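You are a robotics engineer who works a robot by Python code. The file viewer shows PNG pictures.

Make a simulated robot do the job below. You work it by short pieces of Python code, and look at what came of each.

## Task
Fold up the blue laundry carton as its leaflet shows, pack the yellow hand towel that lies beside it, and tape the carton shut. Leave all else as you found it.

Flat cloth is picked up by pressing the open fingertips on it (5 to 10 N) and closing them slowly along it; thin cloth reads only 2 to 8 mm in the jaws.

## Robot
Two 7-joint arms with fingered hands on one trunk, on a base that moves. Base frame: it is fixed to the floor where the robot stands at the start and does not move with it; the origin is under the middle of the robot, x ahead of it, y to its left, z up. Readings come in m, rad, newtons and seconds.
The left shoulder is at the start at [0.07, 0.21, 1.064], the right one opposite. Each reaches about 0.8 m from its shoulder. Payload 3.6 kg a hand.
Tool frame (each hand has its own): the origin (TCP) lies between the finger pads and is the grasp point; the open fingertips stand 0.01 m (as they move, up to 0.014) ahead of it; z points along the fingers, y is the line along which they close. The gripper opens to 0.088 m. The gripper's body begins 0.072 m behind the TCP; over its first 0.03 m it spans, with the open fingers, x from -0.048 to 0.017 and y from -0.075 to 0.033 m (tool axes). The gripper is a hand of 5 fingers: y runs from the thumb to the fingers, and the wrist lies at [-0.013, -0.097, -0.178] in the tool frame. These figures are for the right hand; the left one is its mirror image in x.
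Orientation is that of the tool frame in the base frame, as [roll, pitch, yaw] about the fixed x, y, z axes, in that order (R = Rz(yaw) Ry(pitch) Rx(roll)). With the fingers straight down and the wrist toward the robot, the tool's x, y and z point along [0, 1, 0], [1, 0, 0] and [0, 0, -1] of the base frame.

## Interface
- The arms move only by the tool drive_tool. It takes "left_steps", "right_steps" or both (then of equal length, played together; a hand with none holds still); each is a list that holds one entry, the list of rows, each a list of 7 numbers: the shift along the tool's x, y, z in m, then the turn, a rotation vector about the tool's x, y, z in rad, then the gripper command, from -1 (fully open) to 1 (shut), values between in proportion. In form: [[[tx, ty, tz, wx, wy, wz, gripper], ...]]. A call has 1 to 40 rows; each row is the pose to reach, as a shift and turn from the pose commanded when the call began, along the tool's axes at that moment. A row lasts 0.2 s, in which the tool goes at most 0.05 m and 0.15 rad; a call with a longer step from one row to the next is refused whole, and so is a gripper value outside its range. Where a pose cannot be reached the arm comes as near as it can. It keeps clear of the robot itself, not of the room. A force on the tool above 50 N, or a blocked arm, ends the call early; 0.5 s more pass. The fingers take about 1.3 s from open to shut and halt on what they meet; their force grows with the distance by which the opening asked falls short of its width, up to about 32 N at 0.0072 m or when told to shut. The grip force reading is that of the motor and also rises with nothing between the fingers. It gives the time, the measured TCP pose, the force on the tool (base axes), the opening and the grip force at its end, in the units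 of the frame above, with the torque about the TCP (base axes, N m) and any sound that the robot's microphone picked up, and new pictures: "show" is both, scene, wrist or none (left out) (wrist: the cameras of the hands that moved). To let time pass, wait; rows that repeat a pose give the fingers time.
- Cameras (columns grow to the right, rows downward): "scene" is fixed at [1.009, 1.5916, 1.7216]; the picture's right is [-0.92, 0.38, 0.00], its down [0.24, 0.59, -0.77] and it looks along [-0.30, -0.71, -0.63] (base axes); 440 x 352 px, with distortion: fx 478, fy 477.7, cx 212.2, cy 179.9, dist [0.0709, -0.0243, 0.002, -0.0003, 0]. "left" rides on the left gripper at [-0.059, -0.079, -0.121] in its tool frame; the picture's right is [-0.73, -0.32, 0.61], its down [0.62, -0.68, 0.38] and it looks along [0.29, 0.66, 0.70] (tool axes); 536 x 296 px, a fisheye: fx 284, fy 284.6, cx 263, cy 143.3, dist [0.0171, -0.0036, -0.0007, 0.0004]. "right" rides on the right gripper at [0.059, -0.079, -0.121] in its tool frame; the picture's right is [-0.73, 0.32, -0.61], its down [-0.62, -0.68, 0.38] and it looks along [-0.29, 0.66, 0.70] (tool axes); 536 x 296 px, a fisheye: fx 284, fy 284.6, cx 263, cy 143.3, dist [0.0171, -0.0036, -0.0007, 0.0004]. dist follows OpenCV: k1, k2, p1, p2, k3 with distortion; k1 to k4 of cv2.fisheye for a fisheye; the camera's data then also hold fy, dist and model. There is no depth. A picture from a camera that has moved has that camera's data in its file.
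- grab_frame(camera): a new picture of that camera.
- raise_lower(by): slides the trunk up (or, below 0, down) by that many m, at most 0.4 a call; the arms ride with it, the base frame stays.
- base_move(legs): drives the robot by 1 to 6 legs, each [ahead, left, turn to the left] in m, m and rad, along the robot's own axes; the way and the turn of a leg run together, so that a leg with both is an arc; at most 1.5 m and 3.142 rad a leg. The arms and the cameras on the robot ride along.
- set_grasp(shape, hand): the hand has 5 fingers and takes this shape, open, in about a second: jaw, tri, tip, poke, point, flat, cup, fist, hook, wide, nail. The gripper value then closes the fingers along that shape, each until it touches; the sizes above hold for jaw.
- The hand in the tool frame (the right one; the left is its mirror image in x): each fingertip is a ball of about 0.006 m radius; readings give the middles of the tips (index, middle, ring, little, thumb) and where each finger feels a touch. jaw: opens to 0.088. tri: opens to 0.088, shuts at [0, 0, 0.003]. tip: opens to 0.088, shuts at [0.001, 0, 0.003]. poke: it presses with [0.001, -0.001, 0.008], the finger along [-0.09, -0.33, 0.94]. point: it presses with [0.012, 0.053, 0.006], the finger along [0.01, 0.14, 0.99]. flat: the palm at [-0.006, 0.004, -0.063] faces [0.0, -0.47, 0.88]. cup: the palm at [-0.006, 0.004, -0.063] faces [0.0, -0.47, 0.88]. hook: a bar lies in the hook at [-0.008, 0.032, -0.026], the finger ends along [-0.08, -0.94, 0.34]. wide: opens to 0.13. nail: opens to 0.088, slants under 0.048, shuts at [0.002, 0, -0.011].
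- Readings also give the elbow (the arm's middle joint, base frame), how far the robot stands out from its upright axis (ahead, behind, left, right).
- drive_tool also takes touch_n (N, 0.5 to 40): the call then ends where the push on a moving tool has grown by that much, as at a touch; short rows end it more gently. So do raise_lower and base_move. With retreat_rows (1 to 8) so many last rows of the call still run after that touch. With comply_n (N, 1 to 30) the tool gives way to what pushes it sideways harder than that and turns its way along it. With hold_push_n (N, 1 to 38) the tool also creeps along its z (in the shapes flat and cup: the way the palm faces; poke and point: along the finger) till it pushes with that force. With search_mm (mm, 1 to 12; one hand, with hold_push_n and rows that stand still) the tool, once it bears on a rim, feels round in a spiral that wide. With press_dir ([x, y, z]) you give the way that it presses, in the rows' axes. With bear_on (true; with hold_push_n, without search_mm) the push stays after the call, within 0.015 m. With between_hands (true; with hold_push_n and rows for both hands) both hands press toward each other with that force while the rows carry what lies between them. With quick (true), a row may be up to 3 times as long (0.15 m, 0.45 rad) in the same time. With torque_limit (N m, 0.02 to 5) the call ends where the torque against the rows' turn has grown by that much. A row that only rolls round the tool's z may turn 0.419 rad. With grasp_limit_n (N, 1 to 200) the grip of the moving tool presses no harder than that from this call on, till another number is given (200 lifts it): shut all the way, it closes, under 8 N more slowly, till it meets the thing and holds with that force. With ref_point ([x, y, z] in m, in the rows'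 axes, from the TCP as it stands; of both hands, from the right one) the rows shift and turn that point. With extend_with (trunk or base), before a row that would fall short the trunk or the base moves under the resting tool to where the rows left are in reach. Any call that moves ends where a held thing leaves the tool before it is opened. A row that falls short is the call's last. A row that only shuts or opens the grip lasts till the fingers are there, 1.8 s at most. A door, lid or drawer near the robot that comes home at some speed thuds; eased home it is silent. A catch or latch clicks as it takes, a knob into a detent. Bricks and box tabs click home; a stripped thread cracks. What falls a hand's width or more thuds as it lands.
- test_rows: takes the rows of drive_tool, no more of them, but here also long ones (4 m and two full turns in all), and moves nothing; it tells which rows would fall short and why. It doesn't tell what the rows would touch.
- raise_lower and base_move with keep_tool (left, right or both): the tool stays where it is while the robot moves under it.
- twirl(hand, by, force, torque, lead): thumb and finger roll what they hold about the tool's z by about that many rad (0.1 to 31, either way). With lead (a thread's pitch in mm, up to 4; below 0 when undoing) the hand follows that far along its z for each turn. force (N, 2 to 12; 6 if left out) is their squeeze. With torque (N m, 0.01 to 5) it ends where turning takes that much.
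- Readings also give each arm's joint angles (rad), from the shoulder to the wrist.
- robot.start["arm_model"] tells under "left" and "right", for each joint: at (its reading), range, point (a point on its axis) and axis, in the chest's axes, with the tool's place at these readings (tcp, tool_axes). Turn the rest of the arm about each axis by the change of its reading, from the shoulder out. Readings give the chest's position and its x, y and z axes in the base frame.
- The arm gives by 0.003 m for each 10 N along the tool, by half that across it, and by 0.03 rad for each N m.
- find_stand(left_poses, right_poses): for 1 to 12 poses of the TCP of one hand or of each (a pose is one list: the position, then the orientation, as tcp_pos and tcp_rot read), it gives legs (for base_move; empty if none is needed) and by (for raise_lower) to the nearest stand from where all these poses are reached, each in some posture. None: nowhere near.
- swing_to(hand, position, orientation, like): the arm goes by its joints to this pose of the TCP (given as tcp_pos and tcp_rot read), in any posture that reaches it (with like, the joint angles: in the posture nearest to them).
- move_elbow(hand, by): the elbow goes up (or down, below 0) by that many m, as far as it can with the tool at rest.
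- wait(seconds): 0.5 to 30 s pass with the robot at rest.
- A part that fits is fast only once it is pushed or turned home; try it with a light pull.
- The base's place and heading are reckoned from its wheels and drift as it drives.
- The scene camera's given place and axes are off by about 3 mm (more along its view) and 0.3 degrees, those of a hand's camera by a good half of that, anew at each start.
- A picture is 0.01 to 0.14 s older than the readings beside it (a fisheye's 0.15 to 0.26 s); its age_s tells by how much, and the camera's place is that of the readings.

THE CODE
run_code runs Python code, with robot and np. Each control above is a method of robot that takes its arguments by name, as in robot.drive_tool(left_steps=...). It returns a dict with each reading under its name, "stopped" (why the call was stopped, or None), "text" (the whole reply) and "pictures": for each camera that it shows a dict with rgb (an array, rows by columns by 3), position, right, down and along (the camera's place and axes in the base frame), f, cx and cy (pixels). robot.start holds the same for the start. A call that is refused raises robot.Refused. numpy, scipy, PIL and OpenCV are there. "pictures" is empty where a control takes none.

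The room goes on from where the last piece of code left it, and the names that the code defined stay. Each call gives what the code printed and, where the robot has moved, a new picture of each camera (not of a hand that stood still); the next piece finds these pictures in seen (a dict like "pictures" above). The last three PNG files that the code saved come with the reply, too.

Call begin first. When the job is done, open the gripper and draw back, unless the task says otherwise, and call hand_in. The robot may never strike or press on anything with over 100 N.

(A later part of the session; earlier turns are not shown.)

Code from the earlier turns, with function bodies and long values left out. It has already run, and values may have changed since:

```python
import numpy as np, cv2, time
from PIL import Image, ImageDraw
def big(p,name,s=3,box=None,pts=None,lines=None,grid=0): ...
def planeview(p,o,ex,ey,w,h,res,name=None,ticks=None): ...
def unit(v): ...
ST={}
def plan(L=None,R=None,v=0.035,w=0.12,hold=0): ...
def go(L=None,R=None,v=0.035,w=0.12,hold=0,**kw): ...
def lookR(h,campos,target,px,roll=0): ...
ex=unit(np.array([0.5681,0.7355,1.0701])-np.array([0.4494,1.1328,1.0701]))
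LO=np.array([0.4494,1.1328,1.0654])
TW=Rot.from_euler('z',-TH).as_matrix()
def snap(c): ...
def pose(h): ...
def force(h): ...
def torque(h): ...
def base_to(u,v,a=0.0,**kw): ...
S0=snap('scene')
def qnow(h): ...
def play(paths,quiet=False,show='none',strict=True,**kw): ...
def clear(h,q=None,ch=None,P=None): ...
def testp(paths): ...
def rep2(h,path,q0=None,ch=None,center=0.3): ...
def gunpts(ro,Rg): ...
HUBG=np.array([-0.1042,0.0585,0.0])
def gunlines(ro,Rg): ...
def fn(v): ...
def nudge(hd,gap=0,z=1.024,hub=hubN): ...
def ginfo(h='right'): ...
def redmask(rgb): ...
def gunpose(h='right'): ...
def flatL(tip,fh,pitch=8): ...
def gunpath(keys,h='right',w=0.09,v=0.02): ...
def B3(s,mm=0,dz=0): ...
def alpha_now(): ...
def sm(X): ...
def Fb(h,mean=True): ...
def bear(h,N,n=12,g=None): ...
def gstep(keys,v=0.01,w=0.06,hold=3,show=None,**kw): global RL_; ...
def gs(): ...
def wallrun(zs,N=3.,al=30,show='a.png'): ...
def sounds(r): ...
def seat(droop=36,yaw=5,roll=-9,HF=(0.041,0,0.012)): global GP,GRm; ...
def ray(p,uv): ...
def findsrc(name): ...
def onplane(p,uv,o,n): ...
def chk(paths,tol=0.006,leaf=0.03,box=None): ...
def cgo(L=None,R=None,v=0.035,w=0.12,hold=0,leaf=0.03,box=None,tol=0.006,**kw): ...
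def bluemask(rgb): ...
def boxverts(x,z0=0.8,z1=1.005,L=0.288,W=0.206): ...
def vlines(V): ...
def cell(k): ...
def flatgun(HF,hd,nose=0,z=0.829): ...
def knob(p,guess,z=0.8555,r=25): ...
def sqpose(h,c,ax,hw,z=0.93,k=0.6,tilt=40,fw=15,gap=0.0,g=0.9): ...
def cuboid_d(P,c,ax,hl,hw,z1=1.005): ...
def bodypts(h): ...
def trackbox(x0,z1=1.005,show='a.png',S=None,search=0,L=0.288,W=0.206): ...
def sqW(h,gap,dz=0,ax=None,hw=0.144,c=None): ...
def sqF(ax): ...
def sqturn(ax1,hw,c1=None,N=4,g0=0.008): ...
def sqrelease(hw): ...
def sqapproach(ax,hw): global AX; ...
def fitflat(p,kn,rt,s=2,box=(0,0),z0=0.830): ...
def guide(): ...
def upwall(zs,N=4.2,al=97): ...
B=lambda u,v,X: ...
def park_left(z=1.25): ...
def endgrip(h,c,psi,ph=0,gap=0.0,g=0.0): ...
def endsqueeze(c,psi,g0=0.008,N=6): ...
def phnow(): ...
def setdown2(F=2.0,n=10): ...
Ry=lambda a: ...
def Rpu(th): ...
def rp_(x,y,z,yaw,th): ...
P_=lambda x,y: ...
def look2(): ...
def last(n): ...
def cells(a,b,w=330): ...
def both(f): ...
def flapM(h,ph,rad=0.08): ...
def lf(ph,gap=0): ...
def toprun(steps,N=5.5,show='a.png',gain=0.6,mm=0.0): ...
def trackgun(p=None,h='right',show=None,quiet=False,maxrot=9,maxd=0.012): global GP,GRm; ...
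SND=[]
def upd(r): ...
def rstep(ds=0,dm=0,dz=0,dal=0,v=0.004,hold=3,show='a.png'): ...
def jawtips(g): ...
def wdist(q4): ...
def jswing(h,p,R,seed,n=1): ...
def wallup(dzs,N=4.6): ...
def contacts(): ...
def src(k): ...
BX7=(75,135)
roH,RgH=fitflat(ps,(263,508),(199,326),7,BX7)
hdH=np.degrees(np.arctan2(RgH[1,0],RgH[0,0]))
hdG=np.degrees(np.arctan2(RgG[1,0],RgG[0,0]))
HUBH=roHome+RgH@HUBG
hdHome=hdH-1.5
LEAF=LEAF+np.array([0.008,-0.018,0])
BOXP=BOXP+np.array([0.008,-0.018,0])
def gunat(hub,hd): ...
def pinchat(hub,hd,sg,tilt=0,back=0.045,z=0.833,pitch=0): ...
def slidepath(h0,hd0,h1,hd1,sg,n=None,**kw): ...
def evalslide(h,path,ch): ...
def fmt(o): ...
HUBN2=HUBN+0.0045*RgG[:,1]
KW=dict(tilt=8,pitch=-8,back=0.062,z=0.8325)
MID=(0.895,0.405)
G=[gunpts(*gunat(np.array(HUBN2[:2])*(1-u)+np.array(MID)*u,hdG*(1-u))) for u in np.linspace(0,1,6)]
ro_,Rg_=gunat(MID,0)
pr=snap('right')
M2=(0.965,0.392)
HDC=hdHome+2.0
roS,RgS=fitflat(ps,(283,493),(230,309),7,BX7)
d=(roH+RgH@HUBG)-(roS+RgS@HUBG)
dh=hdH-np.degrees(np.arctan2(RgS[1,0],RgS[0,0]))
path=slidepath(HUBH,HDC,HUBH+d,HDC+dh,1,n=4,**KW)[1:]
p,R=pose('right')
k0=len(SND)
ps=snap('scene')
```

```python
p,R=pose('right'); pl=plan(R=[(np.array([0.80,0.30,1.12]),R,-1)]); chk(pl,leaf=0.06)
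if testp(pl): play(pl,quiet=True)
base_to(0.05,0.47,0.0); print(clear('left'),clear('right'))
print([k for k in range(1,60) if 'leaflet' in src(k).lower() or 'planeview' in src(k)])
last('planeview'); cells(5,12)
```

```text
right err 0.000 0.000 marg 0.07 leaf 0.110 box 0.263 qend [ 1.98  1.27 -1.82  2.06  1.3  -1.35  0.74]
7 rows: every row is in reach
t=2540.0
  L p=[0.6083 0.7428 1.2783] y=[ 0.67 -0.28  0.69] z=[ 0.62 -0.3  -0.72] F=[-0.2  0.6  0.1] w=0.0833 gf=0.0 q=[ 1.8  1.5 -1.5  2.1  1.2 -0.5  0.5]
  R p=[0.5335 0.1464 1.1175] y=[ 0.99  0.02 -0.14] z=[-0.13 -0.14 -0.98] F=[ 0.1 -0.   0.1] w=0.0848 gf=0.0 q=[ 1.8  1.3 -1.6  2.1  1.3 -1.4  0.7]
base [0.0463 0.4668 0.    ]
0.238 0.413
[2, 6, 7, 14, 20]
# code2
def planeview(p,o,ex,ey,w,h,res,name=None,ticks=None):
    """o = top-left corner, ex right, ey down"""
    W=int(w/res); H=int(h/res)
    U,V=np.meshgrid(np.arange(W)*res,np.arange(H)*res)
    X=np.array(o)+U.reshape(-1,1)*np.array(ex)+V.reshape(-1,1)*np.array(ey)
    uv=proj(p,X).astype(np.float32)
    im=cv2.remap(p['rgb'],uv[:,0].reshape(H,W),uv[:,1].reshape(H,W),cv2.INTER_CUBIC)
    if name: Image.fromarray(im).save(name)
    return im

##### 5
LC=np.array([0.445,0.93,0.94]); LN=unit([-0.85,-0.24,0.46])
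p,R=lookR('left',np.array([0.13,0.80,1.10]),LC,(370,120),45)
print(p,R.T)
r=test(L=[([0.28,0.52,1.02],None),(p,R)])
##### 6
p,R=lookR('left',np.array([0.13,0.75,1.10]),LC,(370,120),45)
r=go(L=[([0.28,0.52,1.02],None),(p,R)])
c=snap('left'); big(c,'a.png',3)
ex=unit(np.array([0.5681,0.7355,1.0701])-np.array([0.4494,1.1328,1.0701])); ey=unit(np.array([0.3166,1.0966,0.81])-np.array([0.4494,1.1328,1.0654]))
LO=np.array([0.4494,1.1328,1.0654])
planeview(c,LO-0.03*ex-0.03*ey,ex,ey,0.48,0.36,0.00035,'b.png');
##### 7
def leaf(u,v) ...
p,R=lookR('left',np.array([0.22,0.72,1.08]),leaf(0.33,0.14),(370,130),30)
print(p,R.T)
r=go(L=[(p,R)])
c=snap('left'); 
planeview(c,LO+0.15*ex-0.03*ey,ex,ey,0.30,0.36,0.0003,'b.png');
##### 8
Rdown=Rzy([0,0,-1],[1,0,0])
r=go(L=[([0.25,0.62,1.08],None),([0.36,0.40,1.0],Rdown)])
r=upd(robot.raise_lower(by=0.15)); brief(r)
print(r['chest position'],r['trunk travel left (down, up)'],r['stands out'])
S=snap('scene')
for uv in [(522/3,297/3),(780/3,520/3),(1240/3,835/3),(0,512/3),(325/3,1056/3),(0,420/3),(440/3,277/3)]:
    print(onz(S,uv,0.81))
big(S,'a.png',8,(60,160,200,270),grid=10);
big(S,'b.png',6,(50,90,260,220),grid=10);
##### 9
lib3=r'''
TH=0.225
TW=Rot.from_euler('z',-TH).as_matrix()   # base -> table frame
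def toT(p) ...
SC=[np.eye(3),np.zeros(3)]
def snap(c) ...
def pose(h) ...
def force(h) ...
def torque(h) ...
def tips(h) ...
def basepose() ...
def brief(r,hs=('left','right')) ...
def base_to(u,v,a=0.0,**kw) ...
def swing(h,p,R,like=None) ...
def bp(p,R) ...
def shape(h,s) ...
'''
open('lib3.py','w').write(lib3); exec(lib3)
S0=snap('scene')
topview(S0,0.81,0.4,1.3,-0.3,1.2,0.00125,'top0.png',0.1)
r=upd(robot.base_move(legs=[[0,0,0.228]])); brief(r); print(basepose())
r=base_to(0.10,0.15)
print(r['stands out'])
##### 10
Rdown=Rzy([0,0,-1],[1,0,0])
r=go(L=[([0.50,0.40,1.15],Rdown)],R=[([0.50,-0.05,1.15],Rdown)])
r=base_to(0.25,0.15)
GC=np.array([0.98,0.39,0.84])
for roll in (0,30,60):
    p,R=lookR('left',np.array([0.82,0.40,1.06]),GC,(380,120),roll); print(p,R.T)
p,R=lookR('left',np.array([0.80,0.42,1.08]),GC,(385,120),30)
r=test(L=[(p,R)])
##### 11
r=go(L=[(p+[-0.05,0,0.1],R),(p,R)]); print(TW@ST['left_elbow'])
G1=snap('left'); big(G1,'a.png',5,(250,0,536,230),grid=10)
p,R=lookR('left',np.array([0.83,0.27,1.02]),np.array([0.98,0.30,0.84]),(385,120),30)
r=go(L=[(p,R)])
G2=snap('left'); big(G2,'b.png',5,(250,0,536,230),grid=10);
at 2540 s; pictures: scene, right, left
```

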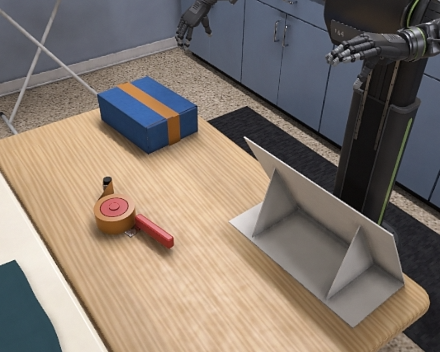

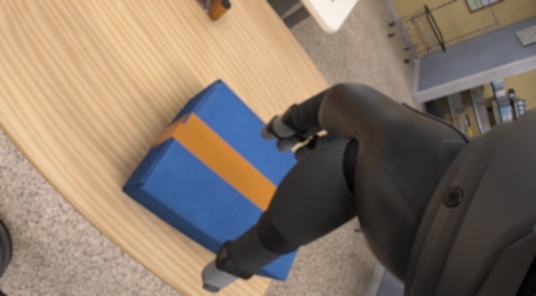

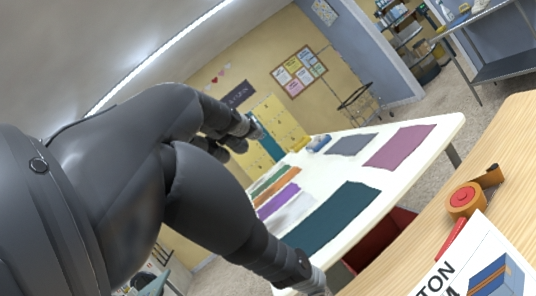

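```python
base_to(0.03,0.20,0.0)
LCn=np.array([0.60,0.77,0.94])
p,R=lookR('left',np.array([0.29,0.66,1.13]),LCn,(370,120),45); print(p)
p0,R0=pose('left')
pl=plan(L=[(np.array([0.42,0.55,1.25]),R0,-1),(p,R,-1)]); chk(pl,leaf=0.08)
if testp(pl): play(pl,quiet=True)
c=snap('left'); big(c,'a.png',3)
LOt=TW@LO+np.array([-0.023,-0.013,0]); ext=TW@ex if 'ex' in globals() and np.shape(ex)==(3,) else None
exT=TW@unit(np.array([0.5681,0.7355,1.0701])-np.array([0.4494,1.1328,1.0701])); eyT=TW@unit(np.array([0.3166,1.0966,0.81])-np.array([0.4494,1.1328,1.0654]))
planeview(c,TW@np.array([0.4494,1.1328,1.0654])+np.array([-0.023,-0.013,0])-0.03*exT-0.03*eyT,exT,eyT,0.48,0.36,0.0004,'b.png');
```

```text
t=2542.4
  L p=[0.5879 0.475  1.2777] y=[ 0.67 -0.28  0.69] z=[ 0.62 -0.3  -0.72] F=[-0.3  0.1 -0.4] w=0.0833 gf=0.1 q=[ 1.8  1.5 -1.5  2.1  1.2 -0.5  0.5]
  R p=[ 0.5139 -0.1211  1.116 ] y=[ 0.99  0.02 -0.14] z=[-0.13 -0.14 -0.98] F=[0.2 0.7 0.4] w=0.0848 gf=0.1 q=[ 1.8  1.3 -1.6  2.1  1.3 -1.4  0.7]
base [ 0.0321  0.204  -0.002 ]
[0.3875 0.7637 1.0659]
left err 0.000 0.000 marg 0.09 leaf 0.251 box 0.512 qend [ 1.4   2.26 -1.75  2.21  0.33 -0.34  1.14]
15 rows: every row is in reach
at 2546 s; pictures: scene, right, left, a.png, b.png
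```

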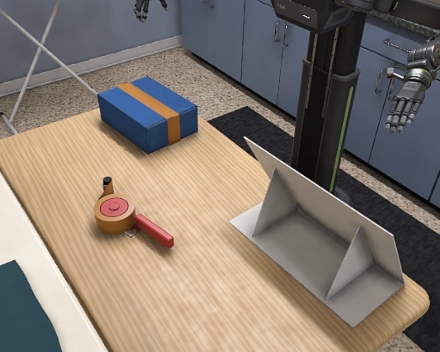

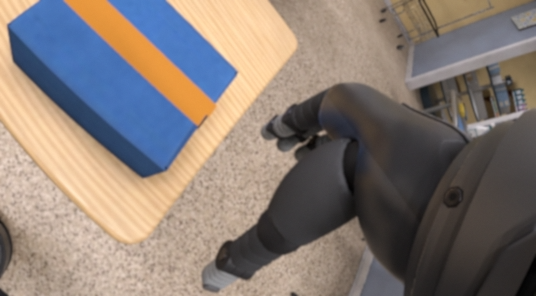

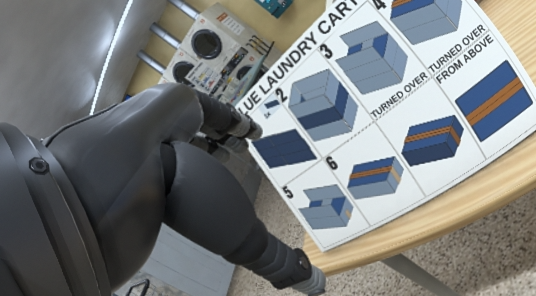

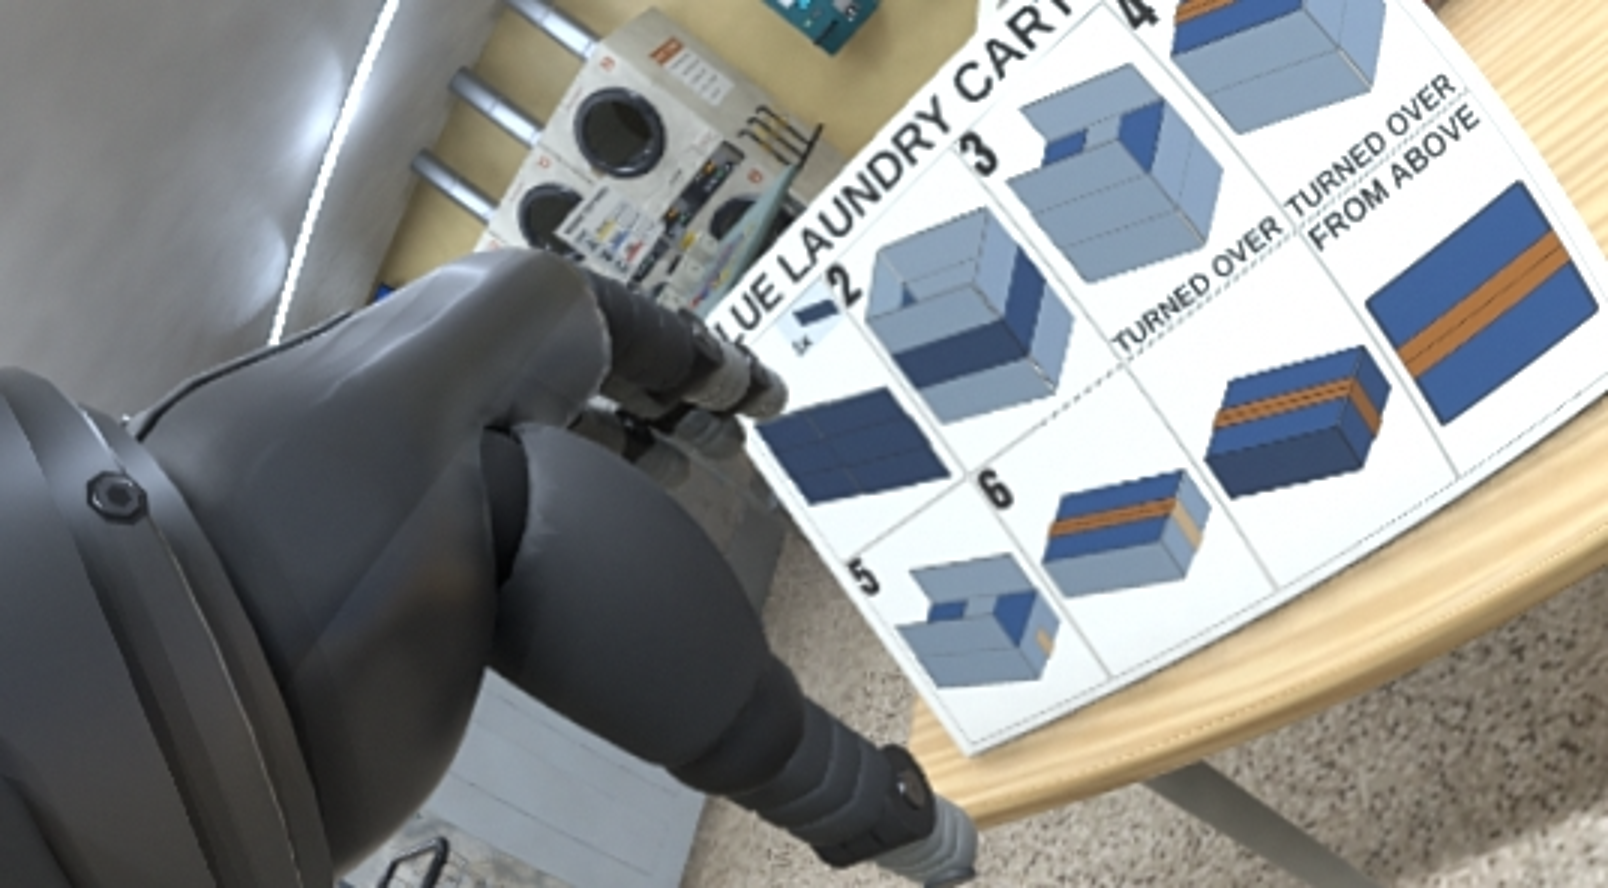

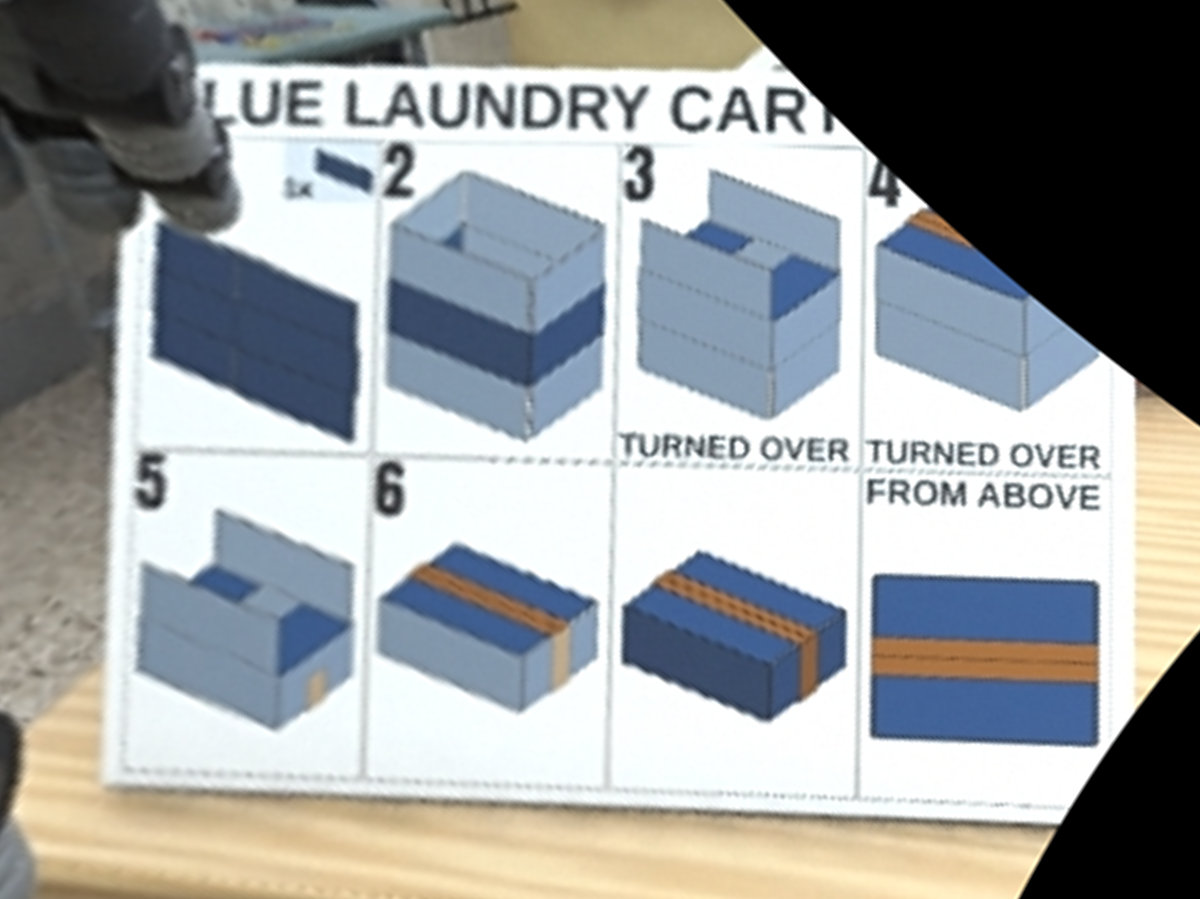

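```python
pl=plan(L=[(np.array([0.40,0.55,1.22]),R0,-1),(np.array([0.52,0.46,1.27]),R0,-1)]); chk(pl,leaf=0.08)
if testp(pl): play(pl,quiet=True)
base_to(0.05,-0.05,0.0)
tgt=np.array([0.68,-0.11,0.87])
for roll in (0,-25,25,-50):
    p,R=lookR('right',np.array([0.56,-0.33,1.02]),tgt,(140,130),roll); pl=plan(R=[(p,R,-1)]); print(roll,p.round(3)); o=rep2('right',pl['right'])
```

```text
left err 0.000 0.000 marg 0.03 leaf 0.262 box 0.494 qend [ 0.61  1.86 -0.38  2.38  0.84 -0.28  1.11]
13 rows: every row is in reach
t=2551.9
  L p=[0.5413 0.2045 1.2697] y=[ 0.67 -0.27  0.69] z=[ 0.62 -0.3  -0.72] F=[0.4 0.  0.1] w=0.0833 gf=0.1 q=[ 1.7  1.7 -1.4  2.4  1.1 -0.5  0.7]
  R p=[ 0.5354 -0.3752  1.1174] y=[ 0.99  0.02 -0.14] z=[-0.13 -0.14 -0.98] F=[ 1.1 -0.6 -0.4] w=0.0848 gf=0.1 q=[ 1.8  1.3 -1.6  2.1  1.3 -1.4  0.8]
base [ 0.0513 -0.0554  0.    ]
0 [ 0.661 -0.269  0.918]
right err 0.000 0.000 marg 0.20 leaf 0.815 box 0.138 qend [ 0.54  0.69 -0.49  1.27  1.76 -0.85 -0.56]
-25 [ 0.676 -0.261  0.942]
right err 0.000 0.000 marg 0.18 leaf 0.796 box 0.133 qend [ 0.6   0.67 -0.49  1.28  1.78 -0.89 -0.96]
25 [ 0.638 -0.269  0.899]
right err 0.000 0.000 marg 0.17 leaf 0.824 box 0.140 qend [ 0.46  0.74 -0.52  1.33  1.73 -0.79 -0.11]
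-50 [ 0.681 -0.246  0.968]
right err 0.000 0.000 marg 0.15 leaf 0.771 box 0.129 qend [ 0.63  0.68 -0.5   1.35  1.79 -0.92 -1.32]
at 2552 s; pictures: scene, right, left
```

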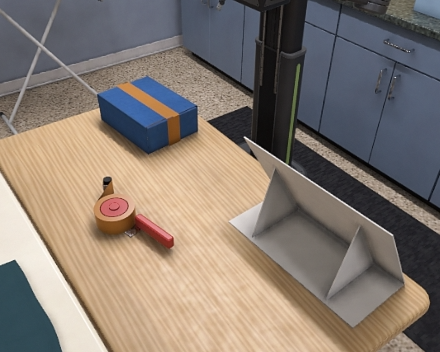

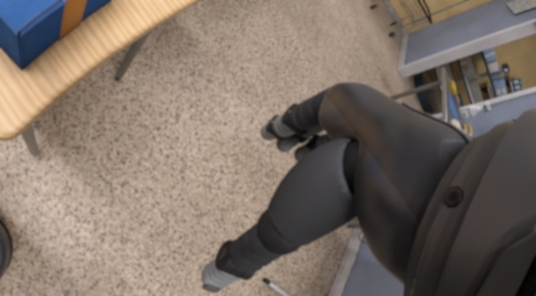

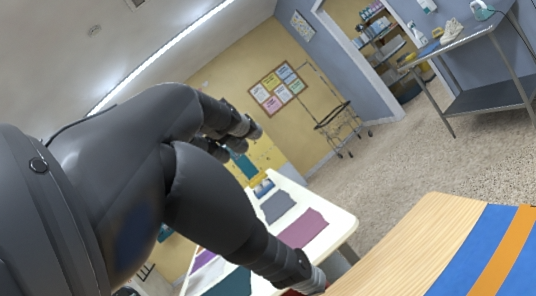

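```python
p,R=lookR('right',np.array([0.58,-0.36,1.03]),tgt,(140,130),-10); pl=plan(R=[(p,R,-1)],hold=2); chk(pl,leaf=0.1,box=0.08)
if testp(pl): play(pl,quiet=True)
pr=snap('right'); big(pr,'a.png',4,box=(0,20,280,250))
ps=snap('scene'); big(ps,'b.png',8,box=(85,60,210,165))
Image.fromarray(np.hstack([S0['rgb'],ps['rgb']])).resize((1760,704),Image.BICUBIC).save('c.png')
```

```text
right err 0.000 0.000 marg 0.19 leaf 0.824 box 0.155 qend [ 0.71  0.65 -0.53  1.05  1.88 -1.05 -0.91]
11 rows: every row is in reach
at 2555 s; pictures: scene, right, left, a.png, b.png, c.png
```

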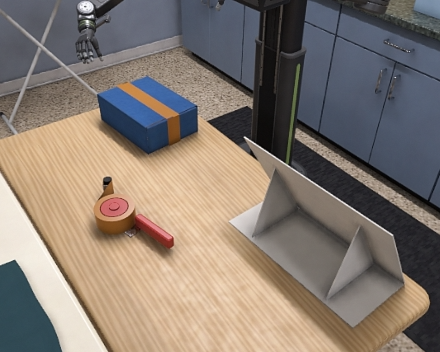

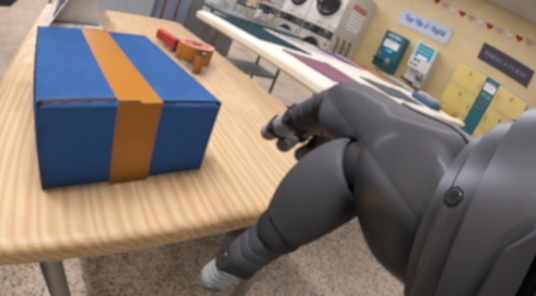

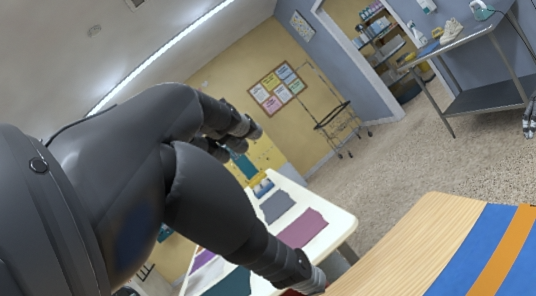

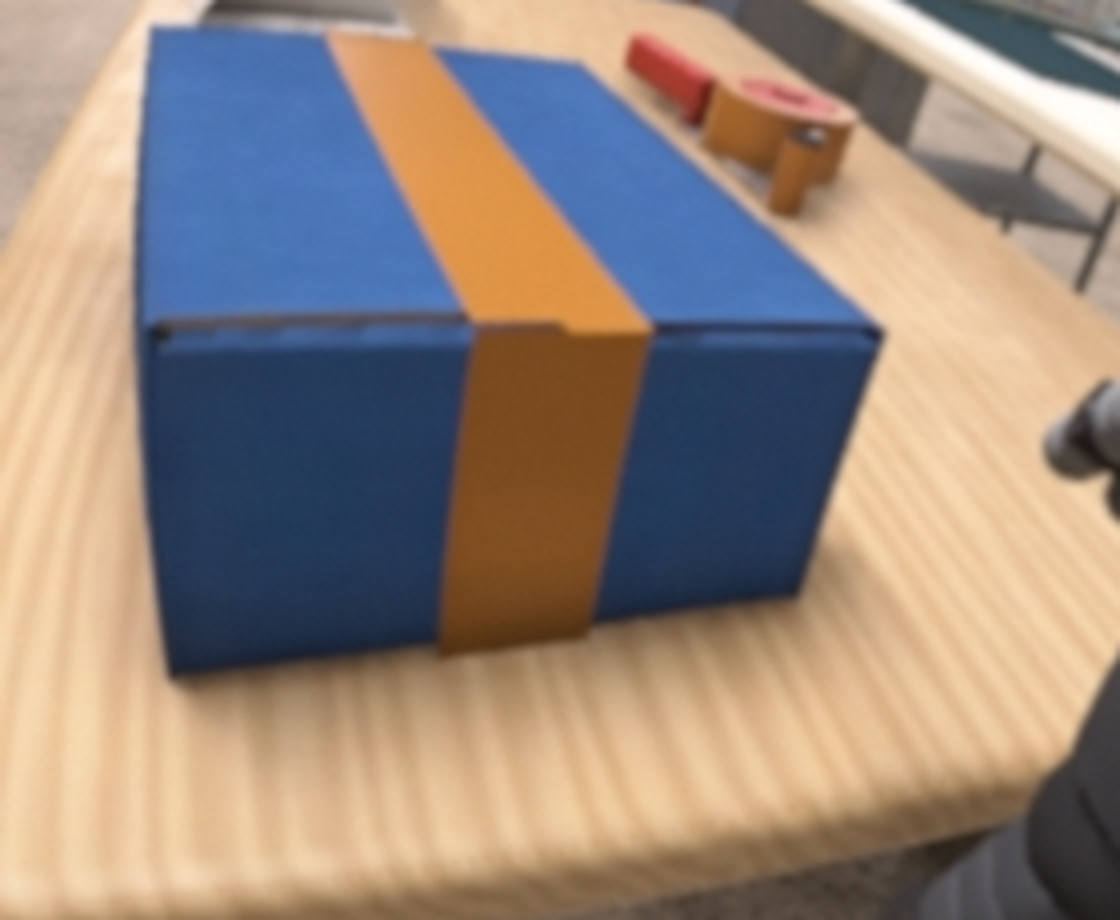

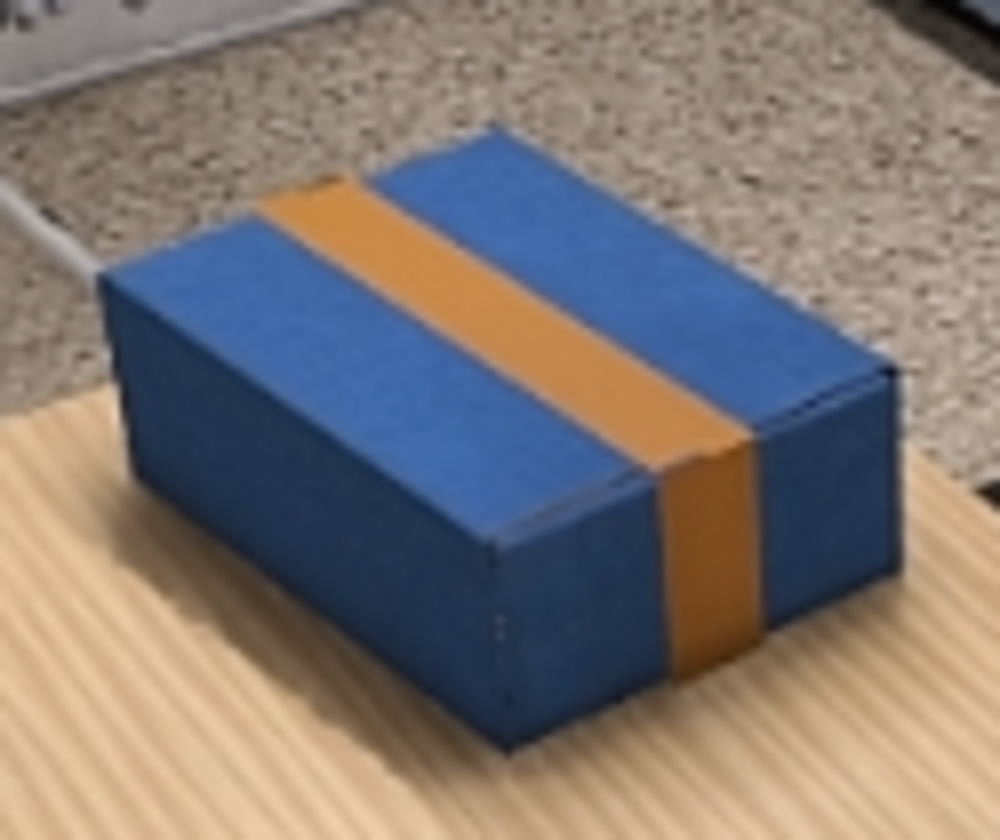

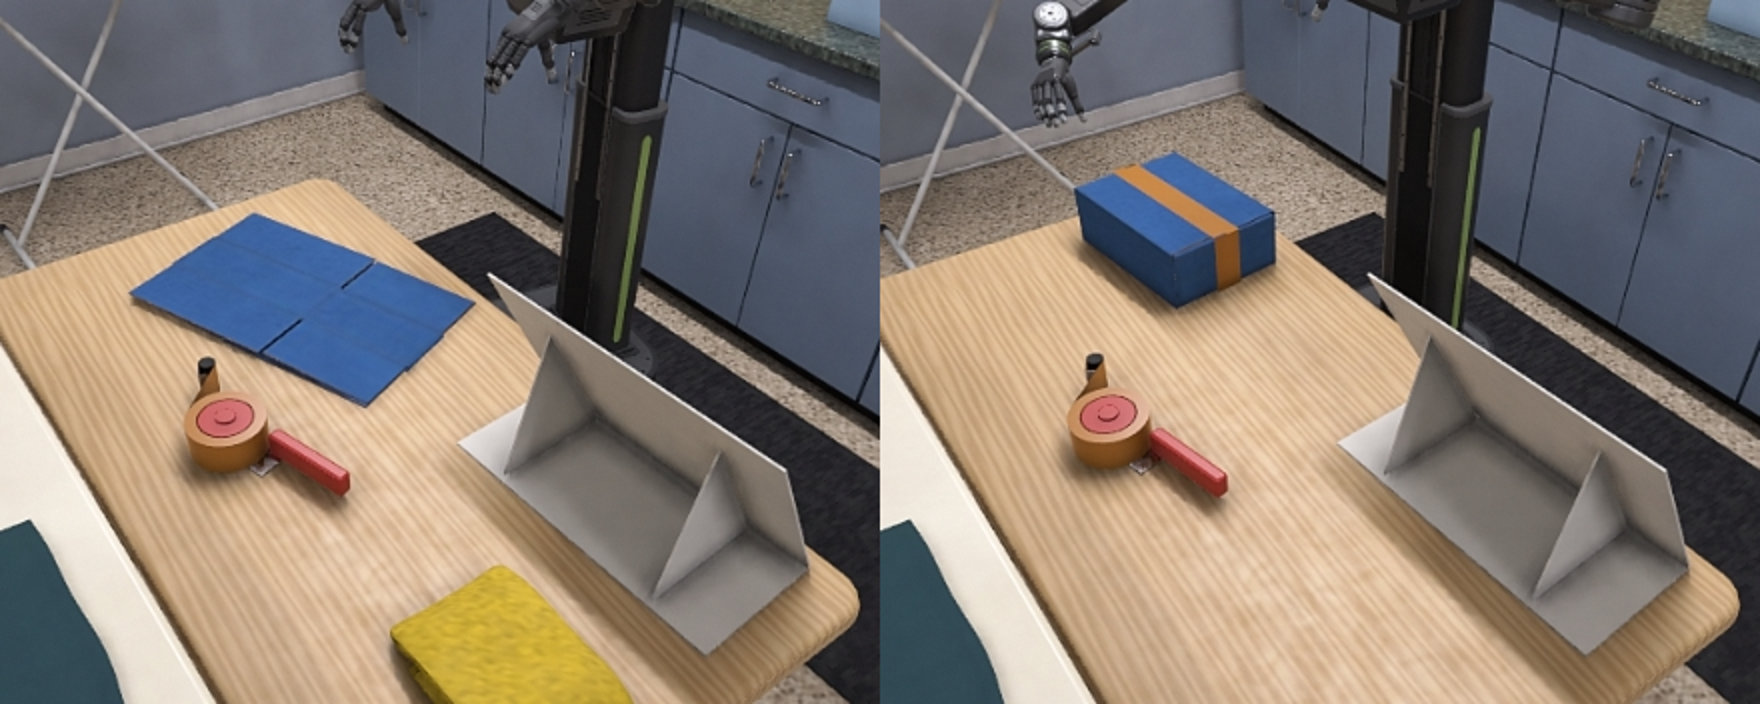

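```python
p,R=pose('right'); pl=plan(R=[(np.array([0.55,-0.33,1.08]),R,-1)],hold=2); chk(pl,leaf=0.1,box=0.08)
if testp(pl): play(pl,quiet=True)
base_to(-0.03,0.0,0.0)
k0=len(SND); upd(robot.wait(seconds=8))
print(ST['left_width'],ST['right_width'],pose('left')[0],pose('right')[0],SND[k0:])
big(snap('scene'),'a.png',2)
```

```text
right err 0.000 0.000 marg 0.39 leaf 0.832 box 0.170 qend [ 0.25  1.14 -0.11  1.81  2.03 -1.02 -0.52]
8 rows: every row is in reach
t=2559.6
  L p=[0.4595 0.2553 1.2701] y=[ 0.67 -0.28  0.69] z=[ 0.62 -0.3  -0.72] F=[ 0.4 -0.4  0.4] w=0.0833 gf=0.1 q=[ 1.7  1.7 -1.4  2.4  1.1 -0.5  0.7]
  R p=[ 0.4684 -0.2739  1.0793] y=[0.71 0.58 0.39] z=[ 0.02  0.54 -0.84] F=[ 0.6  1.  -0.5] w=0.0848 gf=0.1 q=[ 1.1  1.4 -1.2  1.8  2.5 -0.7 -0.8]
base [-0.0337 -0.0058  0.002 ]
0.0833 0.0848 [0.4594 0.2545 1.2677] [ 0.4677 -0.2752  1.079 ] []
at 2568 s; pictures: scene, right, left, a.png
```

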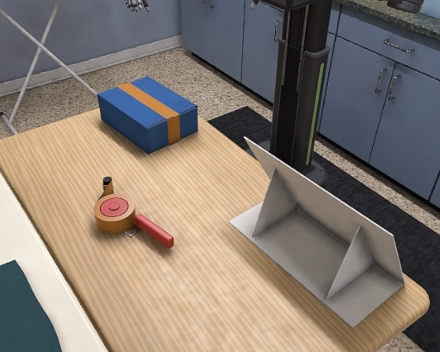

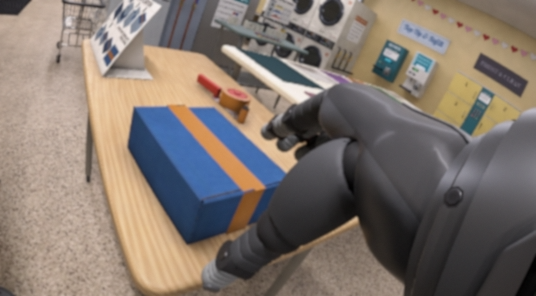

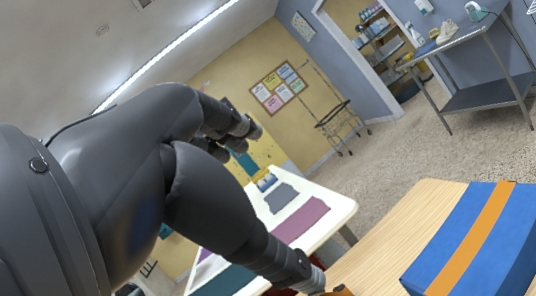

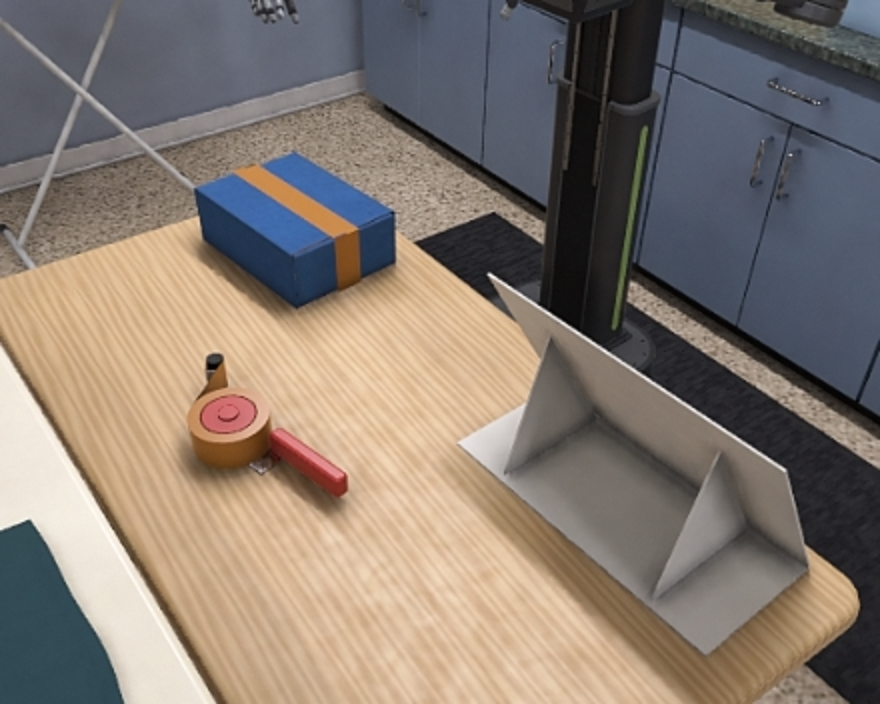

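Request:
hand_in()

```text
Handed in.
```

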